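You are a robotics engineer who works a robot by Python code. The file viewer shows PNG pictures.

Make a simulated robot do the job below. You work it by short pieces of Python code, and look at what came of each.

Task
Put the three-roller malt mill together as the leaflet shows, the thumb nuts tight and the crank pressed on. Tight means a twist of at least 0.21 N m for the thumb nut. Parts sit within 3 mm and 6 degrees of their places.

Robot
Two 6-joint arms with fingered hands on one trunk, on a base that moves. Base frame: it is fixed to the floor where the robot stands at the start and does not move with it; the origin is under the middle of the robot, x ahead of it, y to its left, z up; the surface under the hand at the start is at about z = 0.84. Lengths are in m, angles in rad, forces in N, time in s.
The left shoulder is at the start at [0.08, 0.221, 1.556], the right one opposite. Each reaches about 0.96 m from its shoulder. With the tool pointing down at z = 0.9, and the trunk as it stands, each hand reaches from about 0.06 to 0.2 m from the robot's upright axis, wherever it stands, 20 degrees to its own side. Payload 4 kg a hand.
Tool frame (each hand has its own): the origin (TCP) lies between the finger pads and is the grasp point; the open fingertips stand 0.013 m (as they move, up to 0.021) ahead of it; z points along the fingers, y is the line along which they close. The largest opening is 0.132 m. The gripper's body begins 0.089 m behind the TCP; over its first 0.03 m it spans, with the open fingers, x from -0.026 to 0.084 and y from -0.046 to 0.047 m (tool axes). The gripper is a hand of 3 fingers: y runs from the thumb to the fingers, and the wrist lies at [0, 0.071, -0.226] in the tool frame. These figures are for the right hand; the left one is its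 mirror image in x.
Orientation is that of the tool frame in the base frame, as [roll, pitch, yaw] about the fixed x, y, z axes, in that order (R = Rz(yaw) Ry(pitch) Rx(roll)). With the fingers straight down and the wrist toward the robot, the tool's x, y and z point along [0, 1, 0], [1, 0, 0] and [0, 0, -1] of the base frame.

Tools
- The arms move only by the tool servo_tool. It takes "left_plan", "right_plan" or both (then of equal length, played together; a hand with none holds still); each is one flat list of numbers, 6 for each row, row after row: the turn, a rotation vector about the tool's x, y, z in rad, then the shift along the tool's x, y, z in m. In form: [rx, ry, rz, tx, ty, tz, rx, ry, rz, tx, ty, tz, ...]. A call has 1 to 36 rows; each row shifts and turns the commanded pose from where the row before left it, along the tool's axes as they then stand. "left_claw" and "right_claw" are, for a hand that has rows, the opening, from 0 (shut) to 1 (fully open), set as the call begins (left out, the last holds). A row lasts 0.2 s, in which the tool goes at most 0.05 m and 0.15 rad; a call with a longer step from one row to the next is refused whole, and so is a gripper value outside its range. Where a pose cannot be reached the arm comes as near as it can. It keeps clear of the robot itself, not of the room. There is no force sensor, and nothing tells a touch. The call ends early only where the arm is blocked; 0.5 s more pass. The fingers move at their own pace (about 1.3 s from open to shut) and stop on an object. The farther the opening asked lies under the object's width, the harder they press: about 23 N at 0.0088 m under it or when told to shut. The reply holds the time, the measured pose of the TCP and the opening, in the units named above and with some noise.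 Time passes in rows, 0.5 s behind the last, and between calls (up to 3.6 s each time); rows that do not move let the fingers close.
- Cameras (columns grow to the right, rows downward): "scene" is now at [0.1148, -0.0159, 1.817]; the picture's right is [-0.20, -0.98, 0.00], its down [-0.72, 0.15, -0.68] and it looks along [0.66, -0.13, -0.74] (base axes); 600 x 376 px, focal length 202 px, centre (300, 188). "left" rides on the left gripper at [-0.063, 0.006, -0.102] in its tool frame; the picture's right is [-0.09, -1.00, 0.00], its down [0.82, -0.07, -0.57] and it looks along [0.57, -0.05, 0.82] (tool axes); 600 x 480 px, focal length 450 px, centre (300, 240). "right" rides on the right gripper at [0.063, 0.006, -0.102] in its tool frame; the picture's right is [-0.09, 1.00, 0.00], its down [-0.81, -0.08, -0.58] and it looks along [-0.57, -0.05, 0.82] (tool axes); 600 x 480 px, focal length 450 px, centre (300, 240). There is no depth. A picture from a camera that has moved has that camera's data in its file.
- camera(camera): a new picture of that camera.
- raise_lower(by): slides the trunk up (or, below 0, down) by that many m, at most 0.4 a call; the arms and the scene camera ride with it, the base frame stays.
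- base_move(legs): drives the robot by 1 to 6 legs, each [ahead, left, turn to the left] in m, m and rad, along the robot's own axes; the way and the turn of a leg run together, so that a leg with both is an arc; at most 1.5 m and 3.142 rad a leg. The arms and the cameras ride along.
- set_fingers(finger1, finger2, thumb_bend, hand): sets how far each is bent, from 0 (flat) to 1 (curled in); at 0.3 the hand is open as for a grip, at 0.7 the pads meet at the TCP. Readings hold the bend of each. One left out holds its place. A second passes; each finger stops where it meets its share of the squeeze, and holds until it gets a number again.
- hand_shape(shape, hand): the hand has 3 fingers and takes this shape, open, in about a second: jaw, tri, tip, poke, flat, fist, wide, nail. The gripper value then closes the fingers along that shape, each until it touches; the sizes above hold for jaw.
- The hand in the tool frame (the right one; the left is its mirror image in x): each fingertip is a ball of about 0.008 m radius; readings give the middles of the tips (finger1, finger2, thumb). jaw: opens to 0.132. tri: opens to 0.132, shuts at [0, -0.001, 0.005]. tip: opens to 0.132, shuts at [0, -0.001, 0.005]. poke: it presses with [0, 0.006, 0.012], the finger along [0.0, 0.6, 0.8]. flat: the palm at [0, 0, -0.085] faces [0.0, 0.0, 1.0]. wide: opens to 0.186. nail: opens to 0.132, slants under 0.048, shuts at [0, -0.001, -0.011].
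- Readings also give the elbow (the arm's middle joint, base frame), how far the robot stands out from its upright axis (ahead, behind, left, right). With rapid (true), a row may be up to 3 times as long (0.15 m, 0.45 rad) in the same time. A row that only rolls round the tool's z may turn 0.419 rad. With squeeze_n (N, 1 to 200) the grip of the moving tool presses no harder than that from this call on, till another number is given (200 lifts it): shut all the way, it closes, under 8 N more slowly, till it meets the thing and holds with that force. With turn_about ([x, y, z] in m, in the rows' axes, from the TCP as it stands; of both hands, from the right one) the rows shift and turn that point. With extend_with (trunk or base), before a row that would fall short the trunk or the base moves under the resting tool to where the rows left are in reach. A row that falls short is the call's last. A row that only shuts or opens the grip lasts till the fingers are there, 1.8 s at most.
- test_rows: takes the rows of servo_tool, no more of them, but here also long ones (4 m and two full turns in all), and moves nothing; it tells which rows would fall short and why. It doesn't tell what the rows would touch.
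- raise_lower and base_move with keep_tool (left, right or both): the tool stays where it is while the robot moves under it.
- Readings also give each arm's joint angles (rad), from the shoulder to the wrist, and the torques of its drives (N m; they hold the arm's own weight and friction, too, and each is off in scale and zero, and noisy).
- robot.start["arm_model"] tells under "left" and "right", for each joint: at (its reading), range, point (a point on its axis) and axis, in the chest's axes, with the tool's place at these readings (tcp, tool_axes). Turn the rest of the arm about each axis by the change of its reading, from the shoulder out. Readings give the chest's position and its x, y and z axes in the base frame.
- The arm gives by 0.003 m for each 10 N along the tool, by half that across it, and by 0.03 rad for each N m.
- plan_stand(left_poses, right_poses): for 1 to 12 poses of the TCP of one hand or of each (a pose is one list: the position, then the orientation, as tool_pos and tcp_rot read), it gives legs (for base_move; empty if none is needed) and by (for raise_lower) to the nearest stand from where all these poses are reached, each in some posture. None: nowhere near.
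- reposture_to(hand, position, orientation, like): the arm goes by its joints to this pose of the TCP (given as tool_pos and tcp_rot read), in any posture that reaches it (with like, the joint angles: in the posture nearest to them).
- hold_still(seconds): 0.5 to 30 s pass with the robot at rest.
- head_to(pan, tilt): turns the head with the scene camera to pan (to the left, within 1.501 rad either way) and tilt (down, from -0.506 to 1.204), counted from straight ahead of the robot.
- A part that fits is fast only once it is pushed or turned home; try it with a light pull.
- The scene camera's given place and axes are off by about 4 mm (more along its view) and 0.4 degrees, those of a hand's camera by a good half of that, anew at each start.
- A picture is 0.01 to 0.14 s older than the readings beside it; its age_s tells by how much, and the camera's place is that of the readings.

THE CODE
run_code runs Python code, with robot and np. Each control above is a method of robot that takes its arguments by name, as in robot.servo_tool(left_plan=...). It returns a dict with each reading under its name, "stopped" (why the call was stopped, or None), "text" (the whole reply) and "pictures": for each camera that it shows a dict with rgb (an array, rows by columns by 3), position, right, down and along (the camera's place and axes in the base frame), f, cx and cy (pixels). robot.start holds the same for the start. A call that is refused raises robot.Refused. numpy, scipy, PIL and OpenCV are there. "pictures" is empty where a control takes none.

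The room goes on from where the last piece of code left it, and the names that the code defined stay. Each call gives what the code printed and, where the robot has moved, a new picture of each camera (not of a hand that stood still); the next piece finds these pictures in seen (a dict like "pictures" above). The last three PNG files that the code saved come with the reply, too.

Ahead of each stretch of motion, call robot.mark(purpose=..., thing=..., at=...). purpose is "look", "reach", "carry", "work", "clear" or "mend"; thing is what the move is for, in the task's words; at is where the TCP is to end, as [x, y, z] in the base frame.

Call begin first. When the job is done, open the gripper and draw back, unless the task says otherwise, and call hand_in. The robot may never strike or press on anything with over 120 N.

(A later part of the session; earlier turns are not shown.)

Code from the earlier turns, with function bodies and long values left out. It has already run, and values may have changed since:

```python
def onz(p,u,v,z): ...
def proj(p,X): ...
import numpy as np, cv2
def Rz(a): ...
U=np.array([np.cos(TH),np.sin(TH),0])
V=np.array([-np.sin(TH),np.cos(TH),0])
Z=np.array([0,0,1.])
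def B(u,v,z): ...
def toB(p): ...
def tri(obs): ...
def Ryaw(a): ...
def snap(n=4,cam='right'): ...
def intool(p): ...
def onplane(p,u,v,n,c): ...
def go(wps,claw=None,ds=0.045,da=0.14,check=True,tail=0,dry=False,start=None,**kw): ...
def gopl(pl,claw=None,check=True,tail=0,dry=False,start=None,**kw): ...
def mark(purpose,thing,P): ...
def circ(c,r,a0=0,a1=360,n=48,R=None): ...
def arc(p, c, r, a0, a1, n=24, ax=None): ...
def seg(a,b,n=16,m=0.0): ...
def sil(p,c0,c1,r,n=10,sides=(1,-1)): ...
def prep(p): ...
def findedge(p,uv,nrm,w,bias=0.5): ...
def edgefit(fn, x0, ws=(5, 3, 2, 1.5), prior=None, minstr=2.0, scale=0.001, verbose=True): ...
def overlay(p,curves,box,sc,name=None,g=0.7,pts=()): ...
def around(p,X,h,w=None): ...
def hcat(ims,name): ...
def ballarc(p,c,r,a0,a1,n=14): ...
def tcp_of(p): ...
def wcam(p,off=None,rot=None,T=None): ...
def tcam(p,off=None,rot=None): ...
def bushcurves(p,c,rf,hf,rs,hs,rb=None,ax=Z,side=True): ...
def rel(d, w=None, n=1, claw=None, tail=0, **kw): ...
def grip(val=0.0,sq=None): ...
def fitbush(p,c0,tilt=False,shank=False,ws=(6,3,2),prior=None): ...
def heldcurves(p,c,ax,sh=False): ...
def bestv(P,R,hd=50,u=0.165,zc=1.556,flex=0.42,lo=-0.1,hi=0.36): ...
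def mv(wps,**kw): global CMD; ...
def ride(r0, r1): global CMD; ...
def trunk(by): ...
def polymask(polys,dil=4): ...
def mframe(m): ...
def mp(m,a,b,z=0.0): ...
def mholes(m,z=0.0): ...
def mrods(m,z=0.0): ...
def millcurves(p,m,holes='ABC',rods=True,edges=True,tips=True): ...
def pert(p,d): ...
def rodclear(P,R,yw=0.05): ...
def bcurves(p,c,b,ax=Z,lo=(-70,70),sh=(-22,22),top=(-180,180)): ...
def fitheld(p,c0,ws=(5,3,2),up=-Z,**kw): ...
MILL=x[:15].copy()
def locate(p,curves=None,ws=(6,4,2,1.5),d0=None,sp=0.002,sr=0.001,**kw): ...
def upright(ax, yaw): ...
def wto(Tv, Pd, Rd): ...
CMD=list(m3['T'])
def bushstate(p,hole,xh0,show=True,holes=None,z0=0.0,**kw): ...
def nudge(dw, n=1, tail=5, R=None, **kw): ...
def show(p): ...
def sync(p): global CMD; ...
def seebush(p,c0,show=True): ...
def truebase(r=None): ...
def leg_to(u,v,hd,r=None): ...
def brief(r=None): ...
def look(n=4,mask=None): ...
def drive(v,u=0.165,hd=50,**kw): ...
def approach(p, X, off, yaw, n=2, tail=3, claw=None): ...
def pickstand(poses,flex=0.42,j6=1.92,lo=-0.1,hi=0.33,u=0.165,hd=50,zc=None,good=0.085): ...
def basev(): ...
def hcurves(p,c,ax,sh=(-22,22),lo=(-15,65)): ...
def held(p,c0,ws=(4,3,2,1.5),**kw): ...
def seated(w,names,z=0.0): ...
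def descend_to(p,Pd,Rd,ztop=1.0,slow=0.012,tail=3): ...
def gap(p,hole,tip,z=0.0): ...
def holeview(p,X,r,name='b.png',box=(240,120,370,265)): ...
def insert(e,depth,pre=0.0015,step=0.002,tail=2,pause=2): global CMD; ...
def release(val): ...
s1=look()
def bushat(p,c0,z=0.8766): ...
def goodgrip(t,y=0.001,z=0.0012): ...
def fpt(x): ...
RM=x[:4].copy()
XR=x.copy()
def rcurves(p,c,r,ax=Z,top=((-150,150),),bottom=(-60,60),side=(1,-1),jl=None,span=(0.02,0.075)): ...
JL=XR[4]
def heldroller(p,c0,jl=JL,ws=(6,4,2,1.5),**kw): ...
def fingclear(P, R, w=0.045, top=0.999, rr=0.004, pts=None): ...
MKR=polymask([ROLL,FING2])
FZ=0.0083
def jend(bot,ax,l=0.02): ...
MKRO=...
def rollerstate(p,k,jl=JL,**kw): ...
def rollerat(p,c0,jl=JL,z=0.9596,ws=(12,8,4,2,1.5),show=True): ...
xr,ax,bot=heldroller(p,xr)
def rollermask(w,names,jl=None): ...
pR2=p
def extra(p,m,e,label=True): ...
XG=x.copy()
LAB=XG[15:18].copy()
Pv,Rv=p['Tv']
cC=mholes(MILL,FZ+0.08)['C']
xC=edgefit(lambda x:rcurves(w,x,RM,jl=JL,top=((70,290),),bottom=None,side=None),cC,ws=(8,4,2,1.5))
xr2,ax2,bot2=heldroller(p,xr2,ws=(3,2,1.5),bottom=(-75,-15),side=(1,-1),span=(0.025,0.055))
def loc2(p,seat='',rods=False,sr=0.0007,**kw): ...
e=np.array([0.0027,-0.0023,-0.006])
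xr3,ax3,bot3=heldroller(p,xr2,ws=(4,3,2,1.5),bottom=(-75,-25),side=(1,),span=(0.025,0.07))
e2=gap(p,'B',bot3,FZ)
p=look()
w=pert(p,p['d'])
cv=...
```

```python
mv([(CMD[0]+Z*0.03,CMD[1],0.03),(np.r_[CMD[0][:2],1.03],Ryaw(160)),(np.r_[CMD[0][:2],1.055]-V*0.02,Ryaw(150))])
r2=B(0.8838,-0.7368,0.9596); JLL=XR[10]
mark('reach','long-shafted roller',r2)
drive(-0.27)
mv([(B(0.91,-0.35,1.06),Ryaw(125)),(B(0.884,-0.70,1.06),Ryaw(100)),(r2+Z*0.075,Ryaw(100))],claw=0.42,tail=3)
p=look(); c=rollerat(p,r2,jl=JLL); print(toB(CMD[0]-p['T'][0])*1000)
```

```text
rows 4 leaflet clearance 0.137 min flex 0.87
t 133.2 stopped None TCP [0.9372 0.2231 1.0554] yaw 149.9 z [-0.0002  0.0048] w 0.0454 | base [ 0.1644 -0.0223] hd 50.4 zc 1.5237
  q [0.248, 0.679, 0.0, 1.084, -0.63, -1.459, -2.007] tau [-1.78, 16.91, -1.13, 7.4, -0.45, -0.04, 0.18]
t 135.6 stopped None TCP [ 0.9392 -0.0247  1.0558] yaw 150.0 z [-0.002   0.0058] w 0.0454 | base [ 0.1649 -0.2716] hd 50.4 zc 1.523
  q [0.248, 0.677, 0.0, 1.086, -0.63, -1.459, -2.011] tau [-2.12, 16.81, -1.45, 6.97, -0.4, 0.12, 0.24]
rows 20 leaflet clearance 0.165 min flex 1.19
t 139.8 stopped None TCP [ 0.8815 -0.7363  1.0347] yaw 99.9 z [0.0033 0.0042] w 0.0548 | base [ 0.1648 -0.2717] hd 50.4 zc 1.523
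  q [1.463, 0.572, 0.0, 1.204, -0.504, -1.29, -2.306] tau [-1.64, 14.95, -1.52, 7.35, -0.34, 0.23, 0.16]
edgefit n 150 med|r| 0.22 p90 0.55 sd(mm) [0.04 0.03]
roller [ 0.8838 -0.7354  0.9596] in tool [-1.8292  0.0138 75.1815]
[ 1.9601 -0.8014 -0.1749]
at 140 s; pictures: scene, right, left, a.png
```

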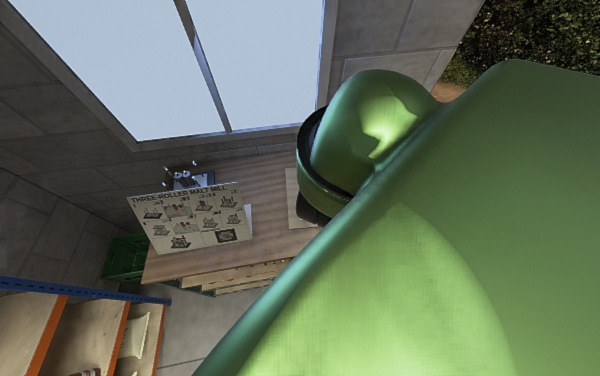

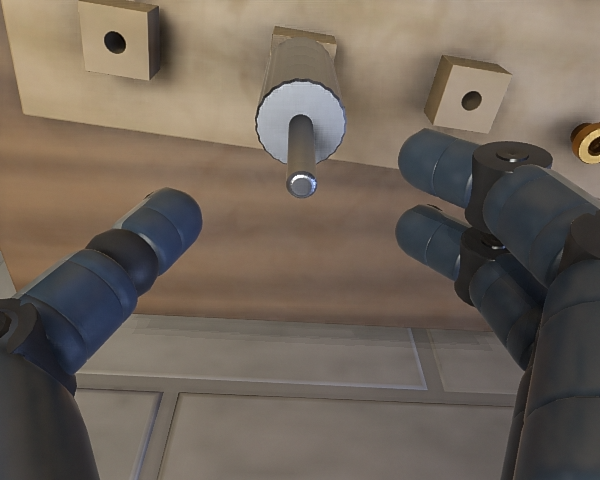

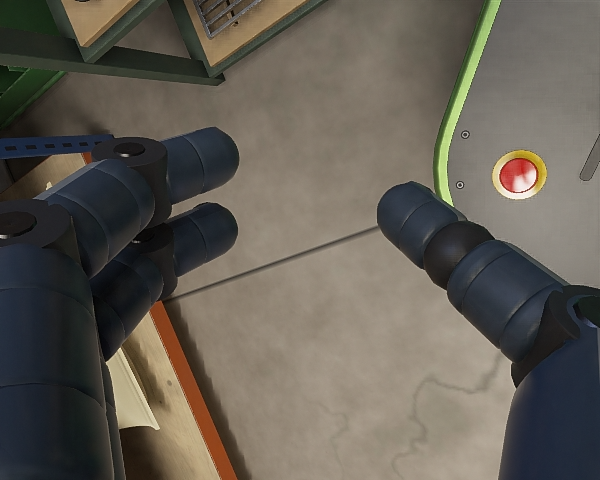

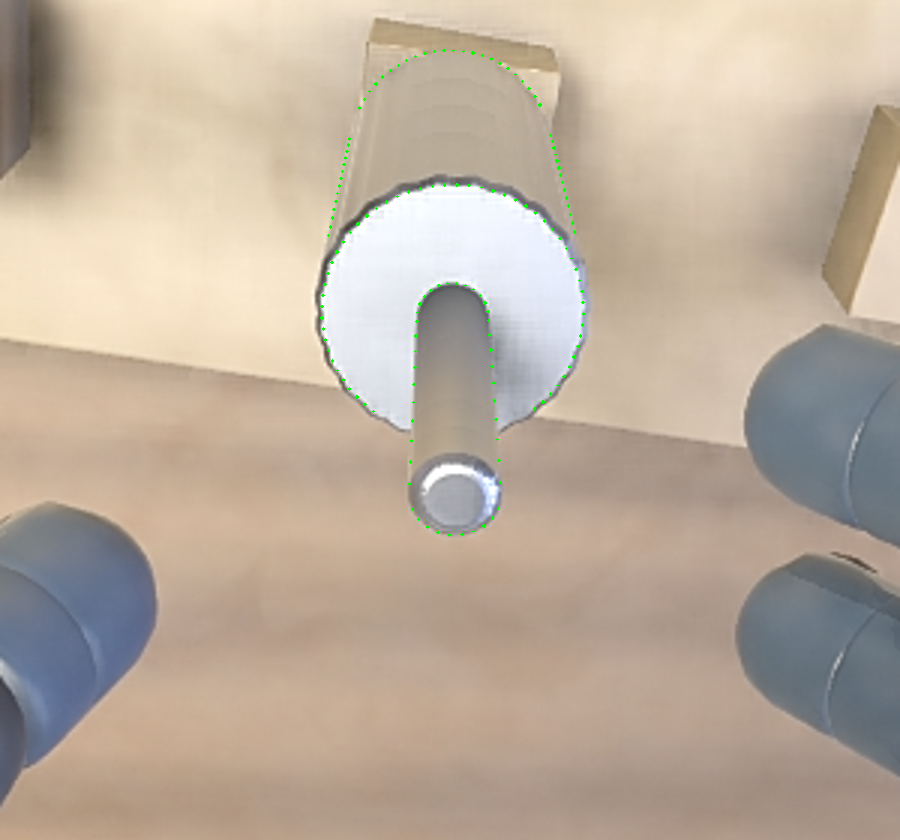

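```python
approach(p,c,[-0.0012,0.0012,-0.0025],100)
p=look(); xr,ax,bot=heldroller(p,[-0.001,0.001,-0.0025],jl=JLL,ws=(12,8,4,2,1.5))
if -0.003<xr[0]<0.0015 and abs(xr[1]-0.001)<0.003 and -0.007<xr[2]<0.0005:
    grip(0.0,200)
    p=look(); xr,ax,bot=heldroller(p,xr,jl=JLL,ws=(10,6,3,2,1.5)); overlay(tcam(p),p['hcv'],(170,40,440,440),3,'b.png')
H=mholes(MILL,FZ)['A']
v0=pickstand([(H+Z*0.076,Ryaw(109.4)),(H+Z*0.13,Ryaw(109.4)),(np.r_[H[:2],1.12],Ryaw(130))],flex=0.5)
```

```text
rows 5 leaflet clearance 0.442 min flex 0.96
t 141.1 stopped None TCP [ 0.8861 -0.7364  0.9556] yaw 99.9 z [-0.0012 -0.0049] w 0.0548 | base [ 0.1646 -0.2718] hd 50.4 zc 1.523
  q [1.457, 0.588, 0.0, 0.946, -0.565, -1.084, -2.168] tau [-2.03, 15.77, -1.47, 6.98, -0.35, 0.13, 0.23]
edgefit n 128 med|r| 0.30 p90 0.67 sd(mm) [0.07 0.02 0.11 0.12 0.06]
roller top mm [ 0.6933  1.3464 -4.3731] tilt deg [ 0.1589 -0.2262] bottom [ 0.4714  1.6622 75.6259]
t 142.7 stopped None TCP [ 0.8839 -0.7366  0.9552] yaw 99.9 z [-0.0005 -0.0027] w 0.0314 | base [ 0.1659 -0.2731] hd 50.4 zc 1.5228
  q [1.457, 0.588, 0.0, 0.946, -0.564, -1.084, -2.169] tau [-1.87, 16.8, -1.24, 7.74, -0.41, 0.29, 0.25]
  tips [[0.0116, 0.0229, 0.0048], [-0.0124, 0.023, 0.005], [-0.0009, -0.0234, 0.0033]] [0.61, 0.61, 0.61]
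edgefit n 128 med|r| 0.27 p90 0.78 sd(mm) [0.08 0.02 0.12 0.12 0.06]
roller top mm [ 0.789   1.6166 -5.0885] tilt deg [ 0.1988 -0.1153] bottom [ 0.5115  1.7776 74.9108]
stand [0.01  0.513 0.12  1.762]
at 143 s; pictures: scene, right, b.png
```

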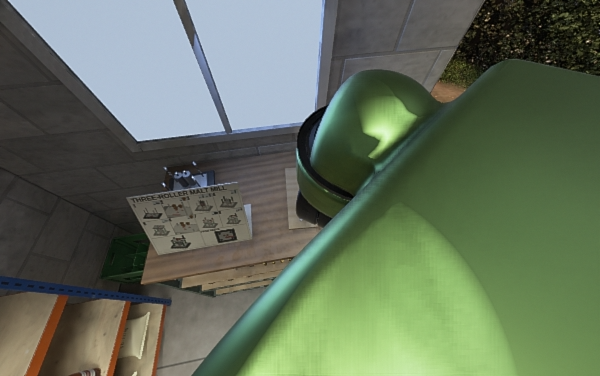

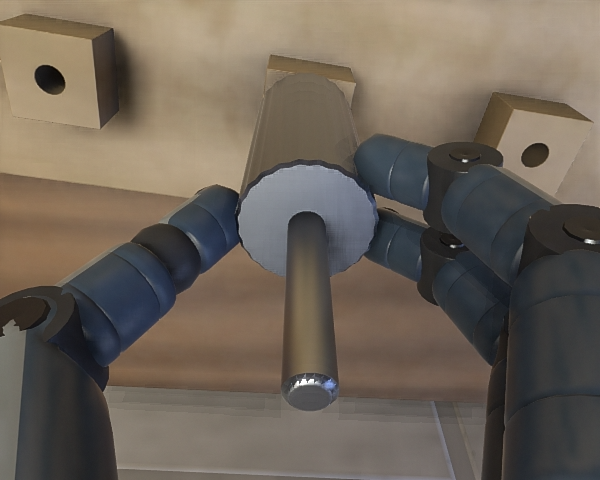

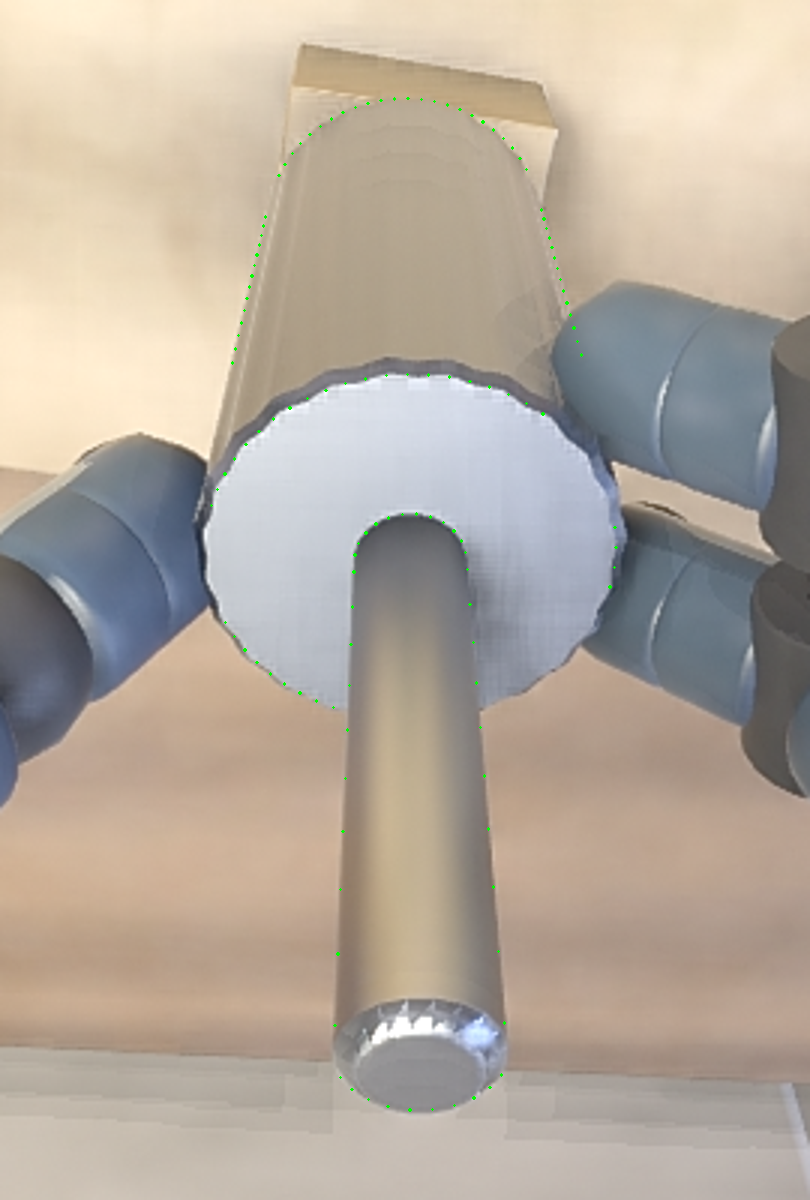

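```python
v0=0.02; mark('carry','long-shafted roller',H+Z*0.075)
P,R=CMD; hb=toB(H)
mv([(P+Z*0.03,R,0.01),(P+Z*0.06+V*0.01,R,0.03),(B(0.89,-0.62,1.09),Ryaw(104)),(B(0.895,-0.42,1.125),Ryaw(114)),(B(hb[0]-0.004,hb[1]-(v0-basev()),1.125),Ryaw(130))])
p=drive(v0); p['mask']=MKR&polymask([[(280,280),(340,280),(345,415),(275,415)]])
MKL=p['mask']
xr,ax,bot=heldroller(p,xr,jl=JLL); p['mask']=MKL&rollermask(wcam(p),'BC'); loc2(p,'A',rods=True)
overlay(pert(p,p['d']),p['cv'],(0,0,600,400),2,'a.png')
Rd=upright(ax,109.4); Pd=mholes(MILL,FZ+0.027)['A']-Rd@bot-mframe(MILL)[1][:,0]*0.004
P1,R1=wto(p['Tv'],Pd,Rd); print(toB(P1-CMD[0]))
if np.linalg.norm(p['d'][:3])<0.004:
    mv([(np.r_[P1[:2],1.075],Rz(np.radians(6))@R1),(P1+Z*0.05,R1,0.03),(P1+Z*0.02,R1,0.03),(P1,R1,0.01)],tail=3)
    p=look(); p['mask']=MKL&rollermask(wcam(p),'BC')
    xr2,ax2,bot2=heldroller(p,xr,jl=JLL,ws=(4,3,2,1.5)); loc2(p,'',rods=True); show(p)
    e=gap(p,'A',jend(bot2,ax2),FZ); print('axis',toB(p['Tv'][1]@ax2))
    overlay(pert(p,p['d']),p['cv'],(0,0,600,480),2,'a.png'); overlay(tcam(p),p['hcv'],(170,30,440,440),3,'b.png')
```

```text
rows 21 leaflet clearance 0.197 min flex 1.01
t 147.6 stopped None TCP [ 0.8957 -0.0715  1.1236] yaw 129.9 z [-0.0031  0.0021] w 0.0313 | base [ 0.1667 -0.2696] hd 50.4 zc 1.5238
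  q [0.262, 0.602, 0.0, 1.422, -0.73, -1.864, -1.927] tau [-1.49, 18.24, -1.19, 8.82, -0.75, 0.3, 0.27]
t 150.4 stopped None TCP [0.8935 0.2167 1.1218] yaw 130.0 z [-0.0051  0.003 ] w 0.0313 | base [0.1639 0.0204] hd 50.5 zc 1.5227
  q [0.264, 0.6, 0.0, 1.422, -0.73, -1.864, -1.927] tau [-1.97, 19.69, -1.35, 8.65, -0.77, 0.25, 0.22]
edgefit n 128 med|r| 0.32 p90 0.90 sd(mm) [0.08 0.03 0.11 0.11 0.06]
roller top mm [ 0.3231  1.4794 -4.3729] tilt deg [-0.126   0.6974] bottom [ 0.499   0.5057 75.621 ]
edgefit n 193 med|r| 0.17 p90 0.48 sd(mm) [0.17 0.2  0.15 0.26 0.26 0.21]
locate d(mm,bench) [-0.3289  0.9389  0.7769] rot [ 0.0012 -0.0008 -0.0012]
[ 0.0035  0.0002 -0.1372]
rows 10 leaflet clearance 0.127 min flex 0.95
t 152.5 stopped None TCP [0.8984 0.2193 0.9838] yaw 109.7 z [-0.0033  0.0122] w 0.0313 | base [0.1642 0.0211] hd 50.5 zc 1.523
  q [0.274, 0.635, 0.0, 0.956, -0.672, -1.751, -1.377] tau [-1.6, 19.0, -1.17, 8.87, -0.92, -0.46, 0.19]
edgefit n 128 med|r| 0.31 p90 0.79 sd(mm) [0.08 0.03 0.13 0.11 0.06]
roller top mm [ 0.2307  1.4993 -4.1185] tilt deg [-0.0461  0.7166] bottom [ 0.2951  0.4988 75.8752]
edgefit n 201 med|r| 0.10 p90 0.53 sd(mm) [0.04 0.05 0.05 0.16 0.17 0.14]
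locate d(mm,bench) [-0.0692 -0.0228 -0.1266] rot [0.     0.0019 0.    ]
cmd [0.8972 0.2177 0.9849] read [0.8985 0.2189 0.9842] seen [0.8984 0.2189 0.984 ] cmd-seen mm [-1.2547 -1.1495  0.8174]
hole - end, bench mm [ 2.51    0.1707 -5.1529]
axis [0.002  0.0009 1.    ]
at 153 s; pictures: scene, right, left, a.png, b.png
```

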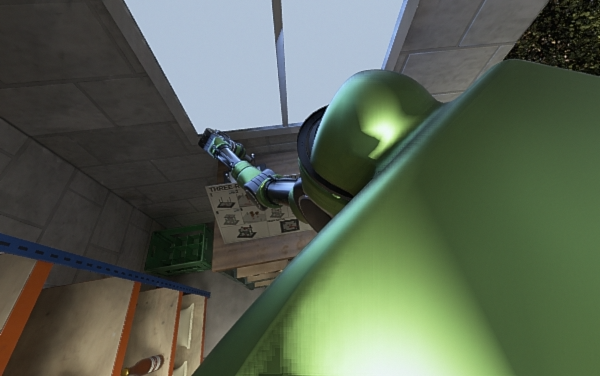

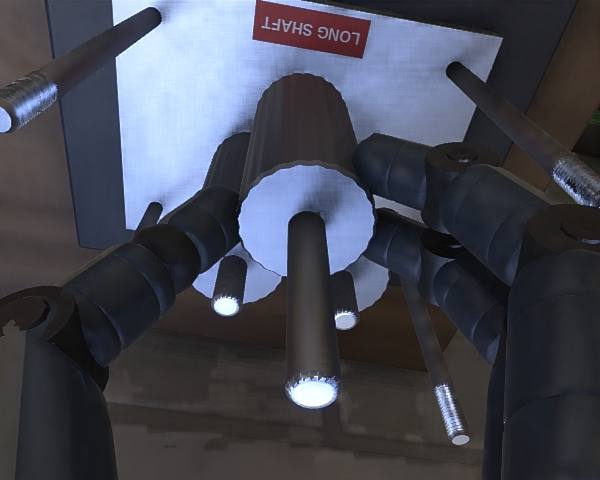

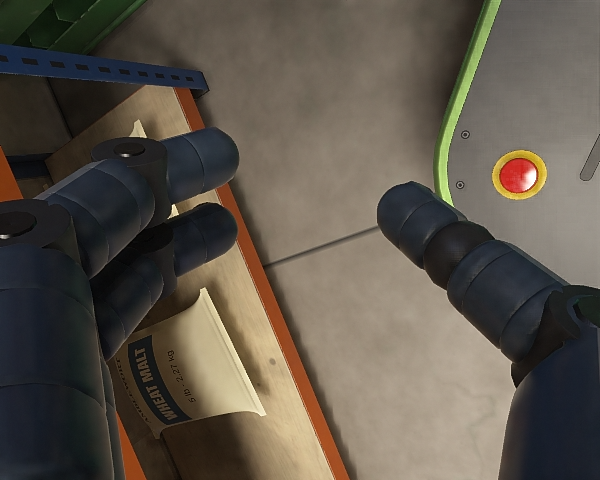

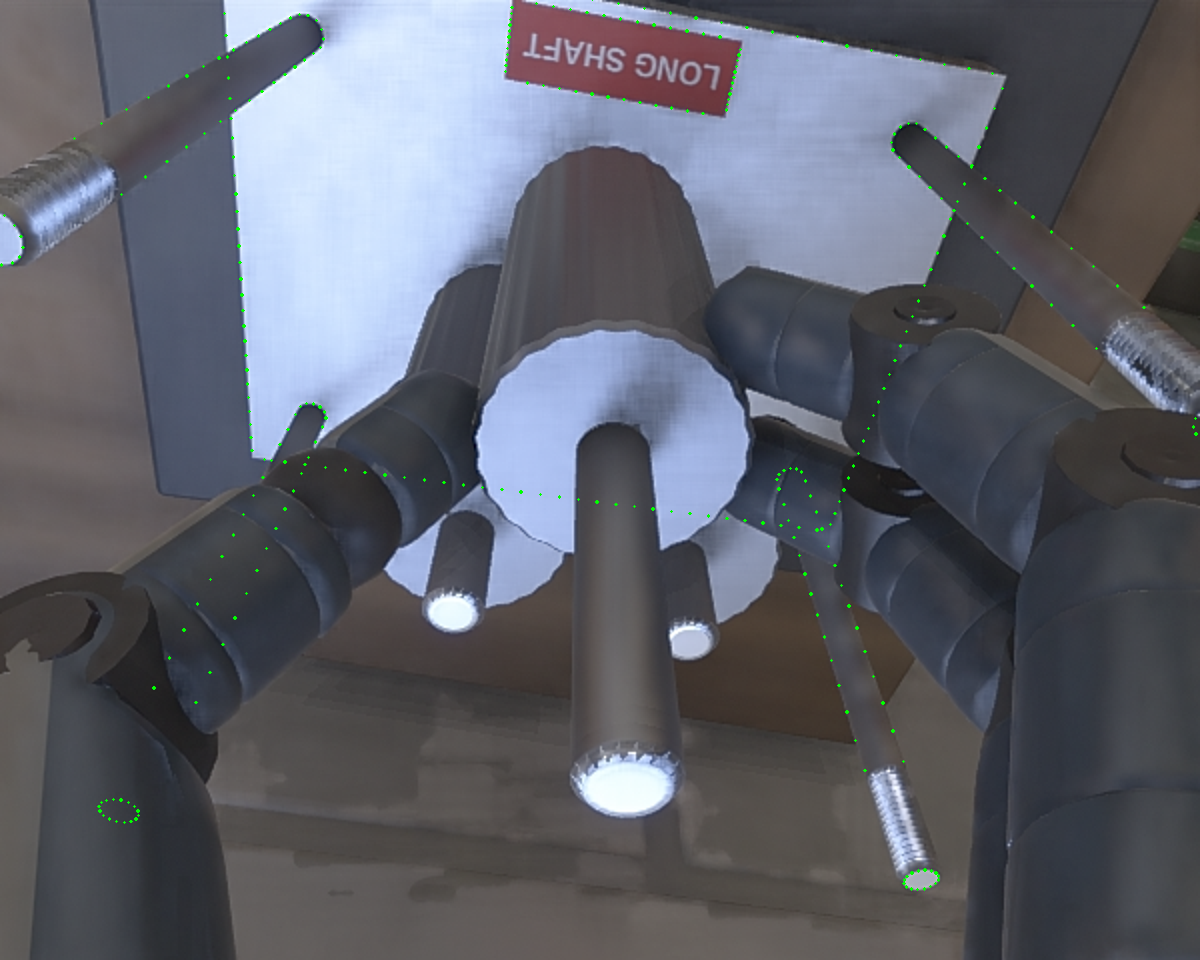

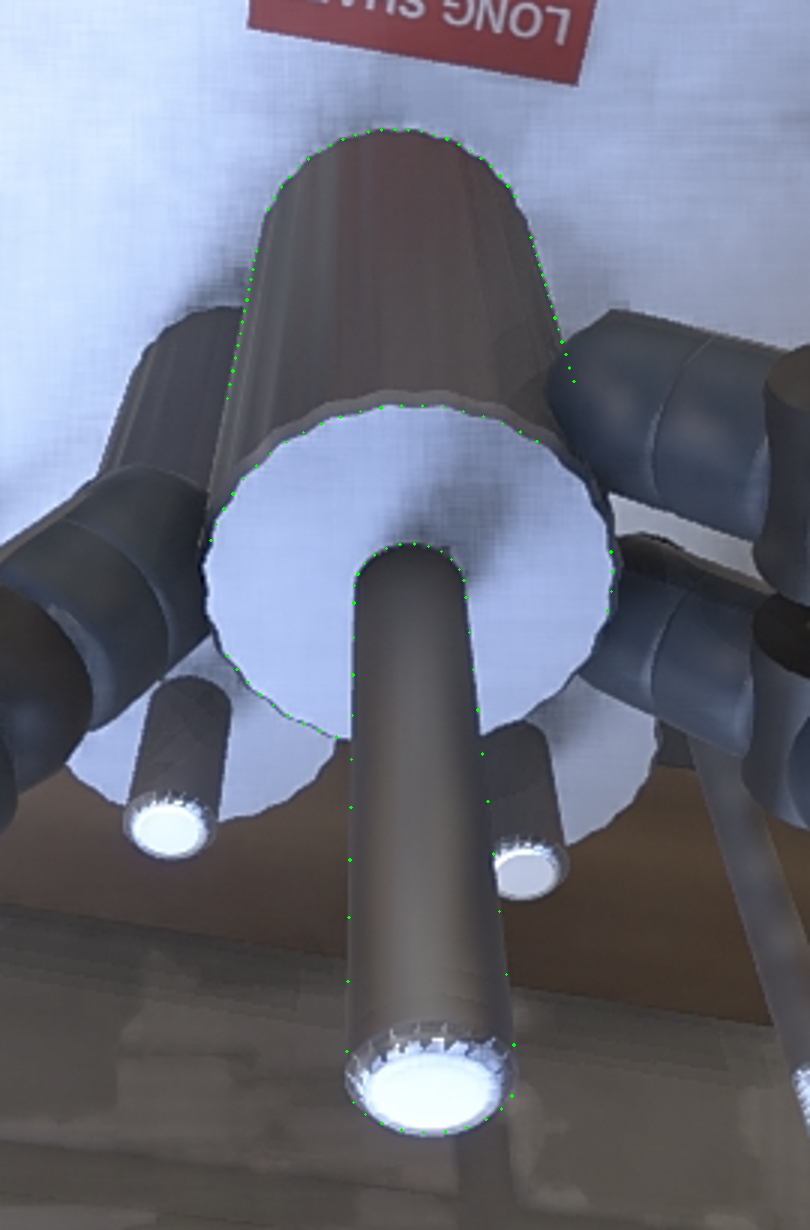

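```python
insert(e,0.008,pre=0.0045,step=0.004,pause=2,tail=2)
p=look(); p['mask']=MKL&rollermask(wcam(p),'BC'); loc2(p,'',rods=True); show(p)
xr3,ax3,bot3=heldroller(p,xr2,jl=JLL,ws=(4,3,2,1.5)); e2=gap(p,'A',bot3,FZ)
if e2[2]>-0.0145 and np.linalg.norm(xr3[:3]-xr2[:3])<0.002:
    insert(np.array([0,0,e2[2]]),0.0012,pre=0.008,step=0.003,pause=0,tail=2)
    p=look(); p['mask']=MKL&rollermask(wcam(p),'BC'); loc2(p,'',rods=True); show(p)
    xr3,ax3,bot3=heldroller(p,xr3,jl=JLL,ws=(4,3,2,1.5)); e3=gap(p,'A',bot3,FZ)
    if e3[2]>-0.002:
        mark('clear','long-shafted roller',CMD[0]+Z*0.09); release(0.345)
        p=look(); p['mask']=MKRO&rollermask(wcam(p),'ABC'); loc2(p,'',rods=True); rollerstate(p,'A',jl=JLL,top=((-150,150),))
```

```text
t 154.4 stopped None TCP [0.9001 0.2194 0.9729] yaw 109.7 z [-0.0039  0.0109] w 0.0313 | base [0.1642 0.021 ] hd 50.5 zc 1.523
  q [0.276, 0.646, 0.0, 0.904, -0.668, -1.717, -1.353] tau [-1.93, 18.85, -1.36, 8.44, -0.85, -0.43, 0.2]
edgefit n 183 med|r| 0.17 p90 0.59 sd(mm) [0.05 0.07 0.06 0.22 0.23 0.16]
locate d(mm,bench) [-0.2238  0.4668  0.2903] rot [-0.0002  0.0003 -0.0014]
cmd [0.8997 0.2179 0.9717] read [0.9002 0.2189 0.9723] seen [0.8999 0.2193 0.9726] cmd-seen mm [-0.2734 -1.449  -0.9334]
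edgefit n 128 med|r| 0.29 p90 0.75 sd(mm) [0.08 0.02 0.12 0.11 0.06]
roller top mm [ 0.2639  1.5027 -4.0879] tilt deg [0.3249 0.7591] bottom [-0.1897  0.4429 75.9038]
hole - end, bench mm [  0.469   -0.4244 -13.7208]
t 156.3 stopped None TCP [0.9005 0.2193 0.9581] yaw 109.6 z [-0.0042  0.0119] w 0.0313 | base [0.1642 0.021 ] hd 50.5 zc 1.523
  q [0.274, 0.656, 0.0, 0.843, -0.663, -1.677, -1.319] tau [-2.22, 19.66, -1.53, 8.04, -0.88, -0.37, 0.26]
edgefit n 162 med|r| 0.19 p90 0.52 sd(mm) [0.05 0.07 0.1  0.26 0.28 0.17]
locate d(mm,bench) [ 0.1318  0.1777 -0.1169] rot [-0.0006  0.0017 -0.0002]
cmd [0.8997 0.2179 0.9568] read [0.8997 0.2195 0.9584] seen [0.8999 0.2197 0.9583] cmd-seen mm [-0.1908 -1.7999 -1.471 ]
edgefit n 128 med|r| 0.28 p90 0.62 sd(mm) [0.08 0.02 0.11 0.11 0.06]
roller top mm [ 0.2914  1.3792 -4.1757] tilt deg [0.3487 0.7076] bottom [-0.1954  0.3912 75.8168]
hole - end, bench mm [ 0.5468 -0.6916  0.5766]
t 157.5 stopped None TCP [0.8992 0.2187 0.9574] yaw 109.7 z [-0.0043  0.0119] w 0.0453 | base [0.1635 0.0202] hd 50.5 zc 1.5221
  q [0.274, 0.658, 0.0, 0.84, -0.663, -1.676, -1.319] tau [-1.51, 15.97, -1.56, 6.58, -0.44, -0.33, 0.18]
edgefit n 155 med|r| 0.19 p90 0.50 sd(mm) [0.06 0.08 0.1  0.29 0.3  0.18]
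locate d(mm,bench) [0.2747 0.4584 0.7186] rot [0.0005 0.0018 0.0001]
edgefit n 154 med|r| 0.27 p90 0.72 sd(mm) [0.07 0.02 0.1  0.09 0.06]
roller top mm [-0.6684  0.9927 -3.7008] tilt deg [0.152  0.6798] bottom [-0.8806  0.0436 76.2933]
top rel. place mm [-0.5115  0.6408 -0.6616] axis deg [-0.0618 -0.0512]
at 158 s; pictures: scene, right
```

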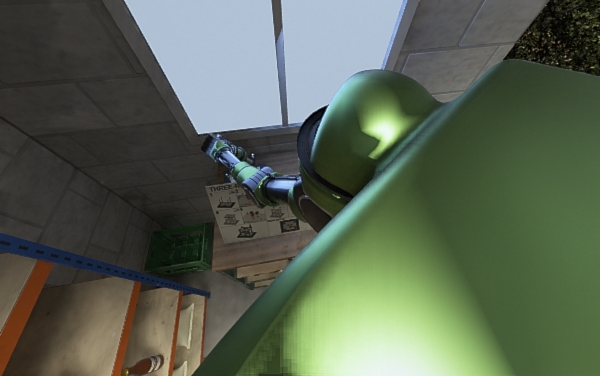

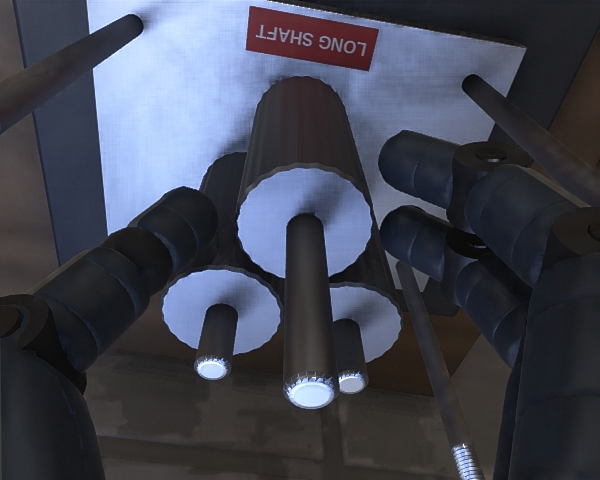

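```python
pR4=p
w=wcam(s1)
foot=onz(w,231.5,277,0.856); print('near foot edge',toB(foot))
for z in (0.94,0.945,0.95): print(z,toB(onz(w,212,399,z)),np.linalg.norm(onz(w,192.8,398,z)-onz(w,231.3,400,z)))
mv([(CMD[0]+Z*0.03,CMD[1],0.03),(np.r_[CMD[0][:2],1.05],Ryaw(112))])
sp=B(0.798,-0.620,0.946)
mark('reach','first spacer',sp)
drive(-0.15)
mv([(B(0.89,-0.25,1.05),Ryaw(110)),(B(0.79,-0.60,1.04),Ryaw(102)),(sp+Z*0.075-U*0.01,Ryaw(100))],claw=0.28,tail=3)
s5=look()
```

```text
near foot edge [ 0.7897 -0.6195  0.856 ]
0.94 [ 0.8061 -0.6215  0.94  ] 0.020831710193295033
0.945 [ 0.7992 -0.6199  0.945 ] 0.02014560745659697
0.95 [ 0.7922 -0.6183  0.95  ] 0.01945950471989891
rows 3 leaflet clearance 0.129 min flex 0.94
t 158.7 stopped None TCP [0.8996 0.2195 1.0524] yaw 111.8 z [0.0035 0.002 ] w 0.0458 | base [0.1637 0.0201] hd 50.5 zc 1.5221
  q [0.269, 0.635, 0.0, 1.152, -0.717, -1.88, -1.531] tau [-1.8, 15.98, -1.33, 6.55, -0.46, -0.32, 0.16]
t 160.7 stopped None TCP [0.9021 0.0445 1.0531] yaw 111.5 z [0.0035 0.002 ] w 0.0459 | base [ 0.1643 -0.1487] hd 50.1 zc 1.5225
  q [0.269, 0.635, 0.0, 1.15, -0.717, -1.88, -1.531] tau [-2.4, 16.1, -1.23, 6.54, -0.28, -0.16, 0.28]
rows 20 leaflet clearance 0.141 min flex 1.27
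t 165.4 stopped None TCP [ 0.7896 -0.6186  1.0184] yaw 100.2 z [0.0035 0.0033] w 0.0366 | base [ 0.1639 -0.1488] hd 50.2 zc 1.5225
  q [1.564, 0.354, 0.0, 1.504, -0.442, -1.314, -2.443] tau [-2.31, 12.35, -1.42, 7.26, -0.32, 0.25, 0.25]
at 165 s; pictures: scene, right, left
```

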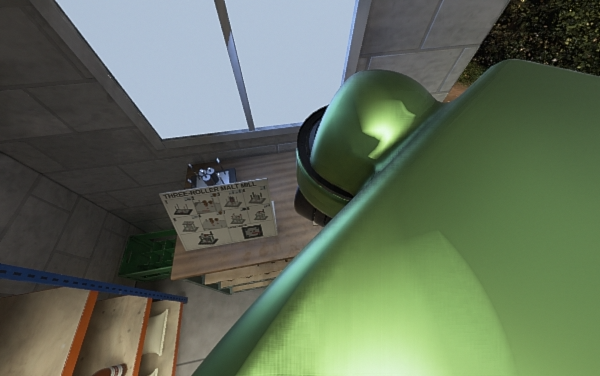

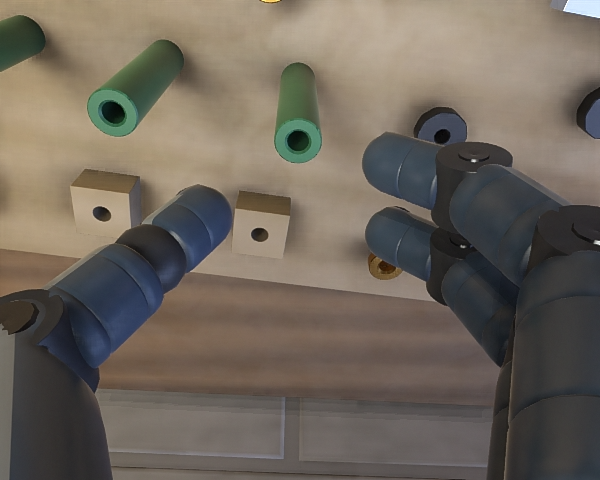

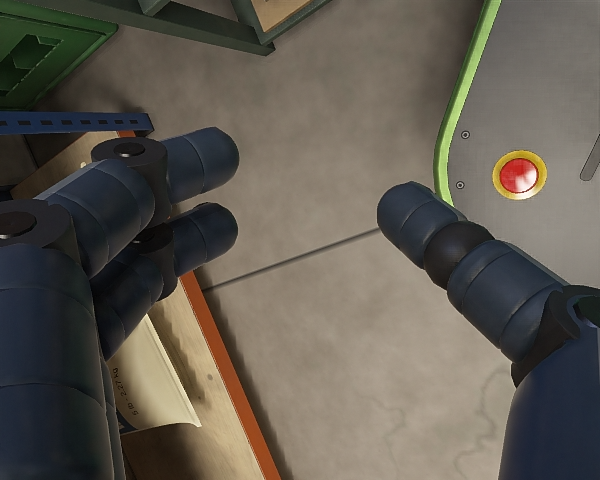

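```python
def scurves(p,c,m,ax=Z,top=((-180,180),),bottom=(-70,70),side=(1,-1),span=(0.012,0.085),bore=True):
    # m: top face radius, body radius, length, bore mouth radius
    o=[(p,arc(p,c,m[0],a0,a1,max(3,int((a1-a0)/8)),ax)) for a0,a1 in top]
    if bore: o.append((p,arc(p,c,m[3],0,360,24,ax)))
    if bottom: o.append((p,arc(p,c-ax*m[2],m[1],bottom[0],bottom[1],16,ax)))
    if side: o.append((p,sil(p,c-ax*span[0],c-ax*span[1],m[1],18,side)))
    return o
X,e=tri([(wcam(s1),212,399),(wcam(s5),298.2,141)]); print(toB(X),e)
X2=onz(wcam(s5),112.5,112.5,X[2])
pics=[s1,s5]
def fn(x):
    o=[]
    for k,p in enumerate(pics):
        w=pert(p,x[9+6*k:15+6*k]); o+=scurves(w,x[4:7],x[:4])
        if k==1: o+=scurves(w,np.r_[x[7:9],x[6]],x[:4])
    return o
x=edgefit(fn,np.r_[0.0096,0.01,0.089,0.005,X,X2[:2],np.zeros(12)],ws=(5,3,2,1.5),prior=lambda x:x[9:]/0.0005*0.5)
SM=x[:4].copy(); XS=x.copy(); print(SM,toB(x[4:7]),toB(np.r_[x[7:9],x[6]]),x[9:])
overlay(pert(s5,x[15:21]),fn(x),(70,20,340,180),5,'a.png')
```

```text
[ 0.7964 -0.6189  0.9471] [array([0.6, 0.2]), array([-0.8, -0.4])]
edgefit n 363 med|r| 0.18 p90 0.58 sd(mm) [0.08 0.07 0.64 0.05 0.98 0.65 1.19 0.84 1.01 0.58 0.61 0.43 0.46 0.46 0.54 0.58 0.61 0.43 0.3  0.29 0.5 ]
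[0.0099 0.0098 0.0885 0.0044] [ 0.7968 -0.619   0.9465] [ 0.7911 -0.6933  0.9465] [ 0.0002  0.0003 -0.0001  0.0005  0.      0.0002 -0.0002 -0.0003  0.0001  0.0004  0.0002 -0.    ]
at 165 s; pictures: a.png
```

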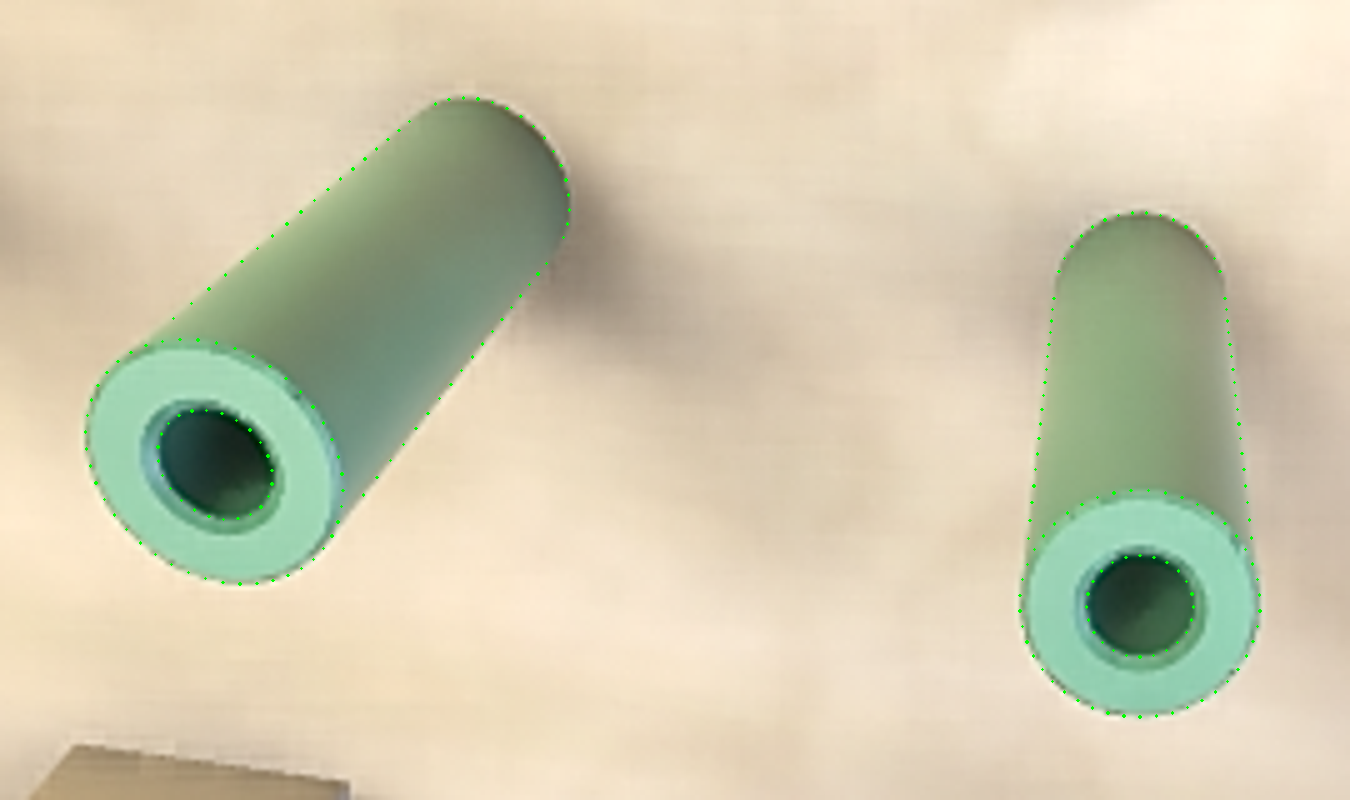

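```python
def heldspacer(p,c0,ws=(6,4,2,1.5),**kw):
    q=tcam(p); q.pop('mask',None)
    kw.setdefault('top',((-20,60),(120,190))); kw.setdefault('span',(0.035,0.085))
    def axf(x):
        ax=-Z+np.array([x[3],x[4],0])*10; return ax/np.linalg.norm(ax)
    fn=lambda x:scurves(q,x[:3],SM,axf(x),**kw)
    x=edgefit(fn,np.r_[c0,0,0][:5],ws=ws,minstr=1.0); bot=x[:3]-axf(x)*0.09
    print('spacer top mm',x[:3]*1000,'tilt deg',np.degrees(x[3:]*10),'bottom',bot*1000); p['hcv']=fn(x); return x,axf(x),bot
def spacerat(p,c0,z=0.9465,ws=(12,8,4,2,1.5),show=True):
    w=wcam(p); fn=lambda x:scurves(w,np.r_[x,z],SM)
    x=edgefit(fn,c0[:2],ws=ws,minstr=1.0); c=np.r_[x,z]; print('spacer',toB(c),'in tool',p['T'][1].T@(c-p['T'][0])*1000)
    if show: overlay(w,fn(x),(150,20,450,300),3,'a.png')
    return c
c=spacerat(s5,XS[4:7],show=False)
approach(s5,c,[0,0.002,-0.004],100)
p=look(); xs,ax,bot=heldspacer(p,[0,0.002,-0.004],ws=(12,8,4,2,1.5),top=((-180,180),),span=(0.02,0.085))
if abs(xs[0])<0.0017 and abs(xs[1]-0.002)<0.003 and -0.008<xs[2]<0.0:
    grip(0.0,12)
    p=look(); xs,ax,bot=heldspacer(p,xs,ws=(12,8,4,2,1.5))
overlay(tcam(p),p['hcv'],(200,50,400,280),4,'b.png')
```

```text
edgefit n 121 med|r| 0.21 p90 0.81 sd(mm) [0.04 0.03]
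spacer [ 0.797  -0.6187  0.9465] in tool [-7.0962 -1.7039 71.9069]
rows 5 leaflet clearance 0.346 min flex 1.28
t 166.5 stopped None TCP [ 0.7974 -0.6193  0.9446] yaw 99.8 z [-0.0021  0.0002] w 0.0366 | base [ 0.1646 -0.1507] hd 50.2 zc 1.5232
  q [1.553, 0.365, 0.0, 1.271, -0.492, -1.124, -2.321] tau [-1.59, 13.04, -1.49, 6.97, -0.3, 0.25, 0.25]
edgefit n 121 med|r| 0.23 p90 0.55 sd(mm) [0.15 0.03 0.22 0.13 0.08]
spacer top mm [ 0.6422  1.6634 -2.418 ] tilt deg [0.157  0.1069] bottom [ 0.3957  1.4956 87.5815]
t 168.2 stopped None TCP [ 0.7985 -0.6216  0.9437] yaw 99.8 z [-0.0021  0.0002] w 0.0096 | base [ 0.1651 -0.1508] hd 50.2 zc 1.5229
  q [1.553, 0.365, 0.0, 1.269, -0.492, -1.124, -2.321] tau [-1.92, 13.24, -1.04, 7.55, -0.29, 0.22, 0.25]
  tips [[0.0118, 0.0124, 0.0046], [-0.0118, 0.0124, 0.0067], [-0.0006, -0.0147, 0.0045]] [0.67, 0.67, 0.67]
edgefit n 88 med|r| 0.22 p90 0.54 sd(mm) [0.23 0.05 0.35 0.17 0.09]
spacer top mm [ 1.6172  1.7161 -3.0442] tilt deg [0.7703 0.4947] bottom [ 0.4073  0.9391 86.9443]
at 168 s; pictures: scene, right, b.png
```

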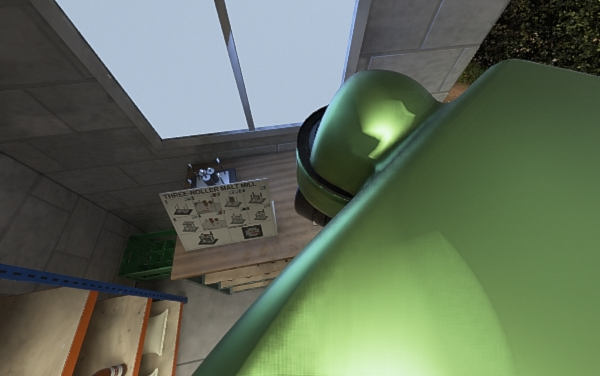

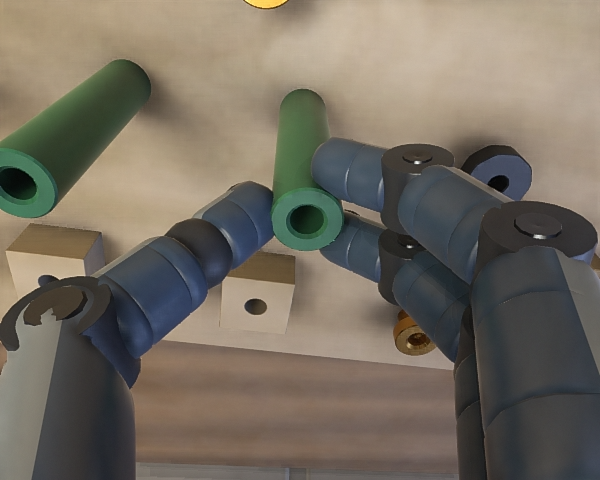

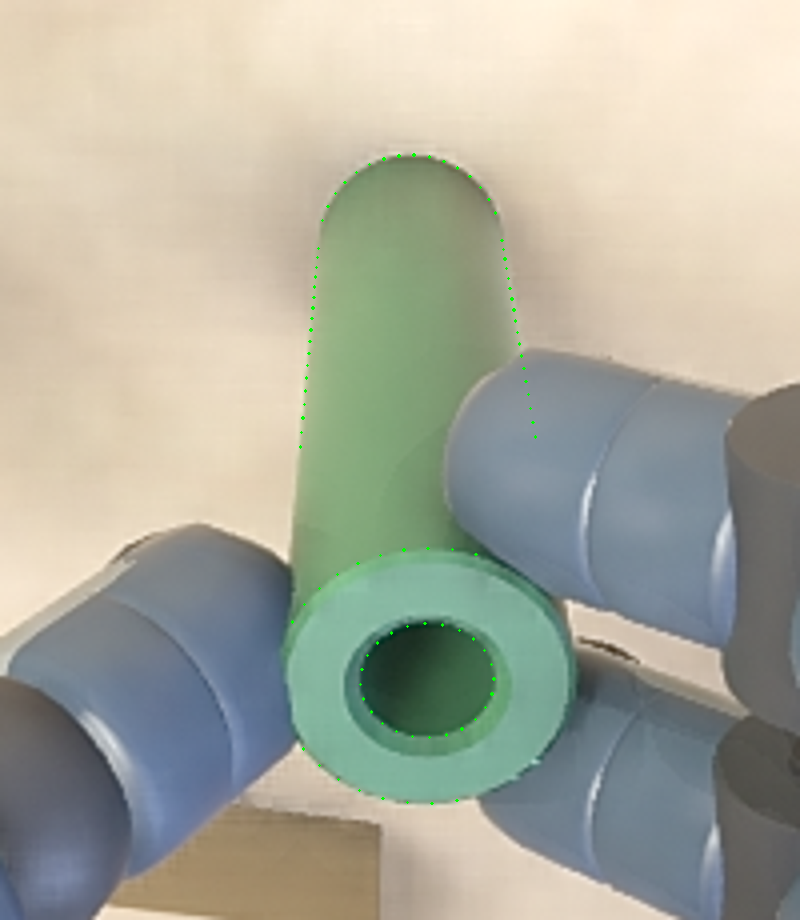

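```python
SPM=[(275,85),(330,85),(345,215),(320,252),(285,252),(270,215)]
FING3=[(0,275),(95,275),(150,235),(185,215),(232,178),(272,182),(312,150),(335,135),(452,140),(462,168),(520,200),(600,205),(600,480),(452,480),(452,365),(385,305),(320,258),(275,245),(228,278),(142,365),(138,480),(0,480)]
MKS=polymask([SPM,FING3]); SMASK=polymask([FING3[5:13]+[(600,300),(340,300),(312,180)]],2)
def heldspacer(p,c0,ws=(6,4,2,1.5),**kw):
    q=tcam(p); q.pop('mask',None)
    kw.setdefault('top',((-10,60),(120,190)))
    def axf(x):
        ax=-Z+np.array([x[3],x[4],0])*10; return ax/np.linalg.norm(ax)
    def fn(x):
        c,a=x[:3],axf(x)
        return scurves(q,c,SM,a,side=None,**kw)+[(q,sil(q,c-a*0.022,c-a*0.085,SM[1],20,(-1,))),(q,sil(q,c-a*0.053,c-a*0.085,SM[1],14,(1,)))]
    x=edgefit(fn,np.r_[c0,0,0][:5],ws=ws,minstr=1.0); bot=x[:3]-axf(x)*0.09
    print('spacer top mm',x[:3]*1000,'tilt deg',np.degrees(x[3:]*10),'bottom',bot*1000); p['hcv']=fn(x); return x,axf(x),bot
PLACED=[]
def spacermask(w):
    m=np.zeros((480,600),np.uint8)
    for k in PLACED:
        c=mrods(MILL)[k]; pts=np.vstack([circ(c,0.011)[0],circ(c+Z*0.091,0.011)[0]]); d=(pts-w['position'])@w['along']
        if d.min()>0.01: cv2.fillConvexPoly(m,cv2.convexHull(np.clip(proj(w,pts),-3000,3000).astype(np.int32)),1)
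    return cv2.dilate(m,np.ones((7,7),np.uint8))==0
def locs(p,base=None,**kw):
    w=wcam(p); p['mask']=(MKS if base is None else base)&rollermask(w,'ABC')&spacermask(w)
    def cv(w):
        o=millcurves(w,MILL,holes='')+extra(w,MILL,LAB)
        o=[(dict(w,mask=(MKS if base is None else base)),c) if len(c[0])==16 else (w_,c) for w_,c in o]
        return o
    return locate(p,cv,sr=0.0007,**kw)
def gaprod(p,k,pt,z):
    Pv,Rv=p['Tv']; e=toB(mrods(MILL,z)[k]-(Pv+Rv@pt)); print('rod - end, bench mm',e*1000); return e
def carryspacer(k,yaw,name):
    global xs,ax,bot
    Rk=mrods(MILL)[k]; hb=toB(Rk)
    v0=pickstand([(Rk+Z*0.087,Ryaw(yaw)),(np.r_[Rk[:2],1.125],Ryaw(yaw))],flex=0.5)
    mark('carry',name,Rk+Z*0.087)
    P,R=CMD; pb=toB(P); ve=hb[1]-(v0-basev())
    mv([(P+Z*0.025,R,0.0125),(P+Z*0.07+V*0.01,R),(B(pb[0]+0.04,pb[1]+0.09,1.085),Ryaw(105)),(B(0.5*(hb[0]+0.87),0.5*(pb[1]+0.09+ve),1.125),Ryaw(0.5*(105+yaw))),(B(hb[0],ve,1.125),Ryaw(yaw))])
    p=drive(v0); xs,ax,bot=heldspacer(p,xs); locs(p); return p
def hoverspacer(p,k,yaw):
    global xs,ax,bot
    Rd=upright(ax,yaw); Pd=mrods(MILL,MILL[13]+0.005)[k]-Rd@bot
    P1,R1=wto(p['Tv'],Pd,Rd)
    mv([(P1+Z*0.012,R1),(P1,R1)],tail=3)
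    p=look(); xs,ax,bot=heldspacer(p,xs,ws=(3,2,1.5)); locs(p); show(p)
    e=gaprod(p,k,bot,MILL[13]); print('axis',toB(p['Tv'][1]@ax))
    overlay(pert(p,p['d']),p['cv'],(0,0,600,300),2,'a.png'); holeview(p,mrods(MILL,MILL[13])[k],0.004,box=(230,40,380,260))
    return p,e
p=carryspacer('FL',140,'first spacer')
overlay(pert(p,p['d']),p['cv'],(0,0,600,300),2,'c.png')
if np.linalg.norm(p['d'][:3])<0.005: p,e=hoverspacer(p,'FL',140)
```

```text
stand [0.11  0.504 0.13  1.553]
rows 21 leaflet clearance 0.174 min flex 1.20
t 173.2 stopped None TCP [0.9652 0.0366 1.1244] yaw 139.8 z [-0.0036  0.0044] w 0.0096 | base [ 0.1654 -0.1481] hd 50.2 zc 1.5238
  q [0.346, 0.716, 0.0, 1.216, -0.649, -1.641, -2.054] tau [-1.96, 17.28, -1.41, 6.76, -0.31, 0.12, 0.29]
t 175.9 stopped None TCP [0.9662 0.2914 1.1228] yaw 139.7 z [-0.0022  0.0045] w 0.0096 | base [0.1658 0.1109] hd 50.0 zc 1.5238
  q [0.346, 0.716, 0.0, 1.218, -0.648, -1.641, -2.054] tau [-2.02, 17.58, -1.39, 6.97, -0.41, 0.16, 0.25]
edgefit n 90 med|r| 0.27 p90 0.81 sd(mm) [0.25 0.04 0.38 0.2  0.09]
spacer top mm [ 2.2122  1.7554 -3.9471] tilt deg [0.9697 1.5326] bottom [ 0.6898 -0.6508 86.0078]
edgefit n 61 med|r| 0.03 p90 0.20 sd(mm) [0.6  0.46 1.54 0.6  0.73 0.59]
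locate d(mm,bench) [-0.9164  0.8845 -0.36  ] rot [0.001  0.0012 0.    ]
rows 5 leaflet clearance 0.188 min flex 1.09
t 176.9 stopped None TCP [0.9675 0.2945 1.0893] yaw 140.0 z [-0.0286  0.0057] w 0.0095 | base [0.1666 0.1114] hd 50.0 zc 1.5223
  q [0.349, 0.716, 0.0, 1.122, -0.63, -1.58, -2.014] tau [-2.24, 17.02, -1.25, 7.3, -0.44, 0.09, 0.29]
edgefit n 90 med|r| 0.29 p90 0.68 sd(mm) [0.27 0.05 0.4  0.22 0.09]
spacer top mm [ 2.2191  1.6987 -4.238 ] tilt deg [-0.2158  1.6139] bottom [ 2.558  -0.8353 85.7257]
edgefit n 55 med|r| 0.05 p90 0.25 sd(mm) [0.54 0.43 1.45 0.64 0.73 0.56]
locate d(mm,bench) [-0.2518 -0.0568 -0.4896] rot [ 0.0008  0.0011 -0.0003]
cmd [0.9684 0.2937 1.0902] read [0.9675 0.2946 1.0894] seen [0.9673 0.2946 1.0889] cmd-seen mm [ 1.0682 -0.8424  1.2694]
rod - end, bench mm [ 1.0252  1.4257 -4.3878]
axis [0.0101 0.0148 0.9998]
at 177 s; pictures: scene, right, left, c.png, a.png, b.png
```

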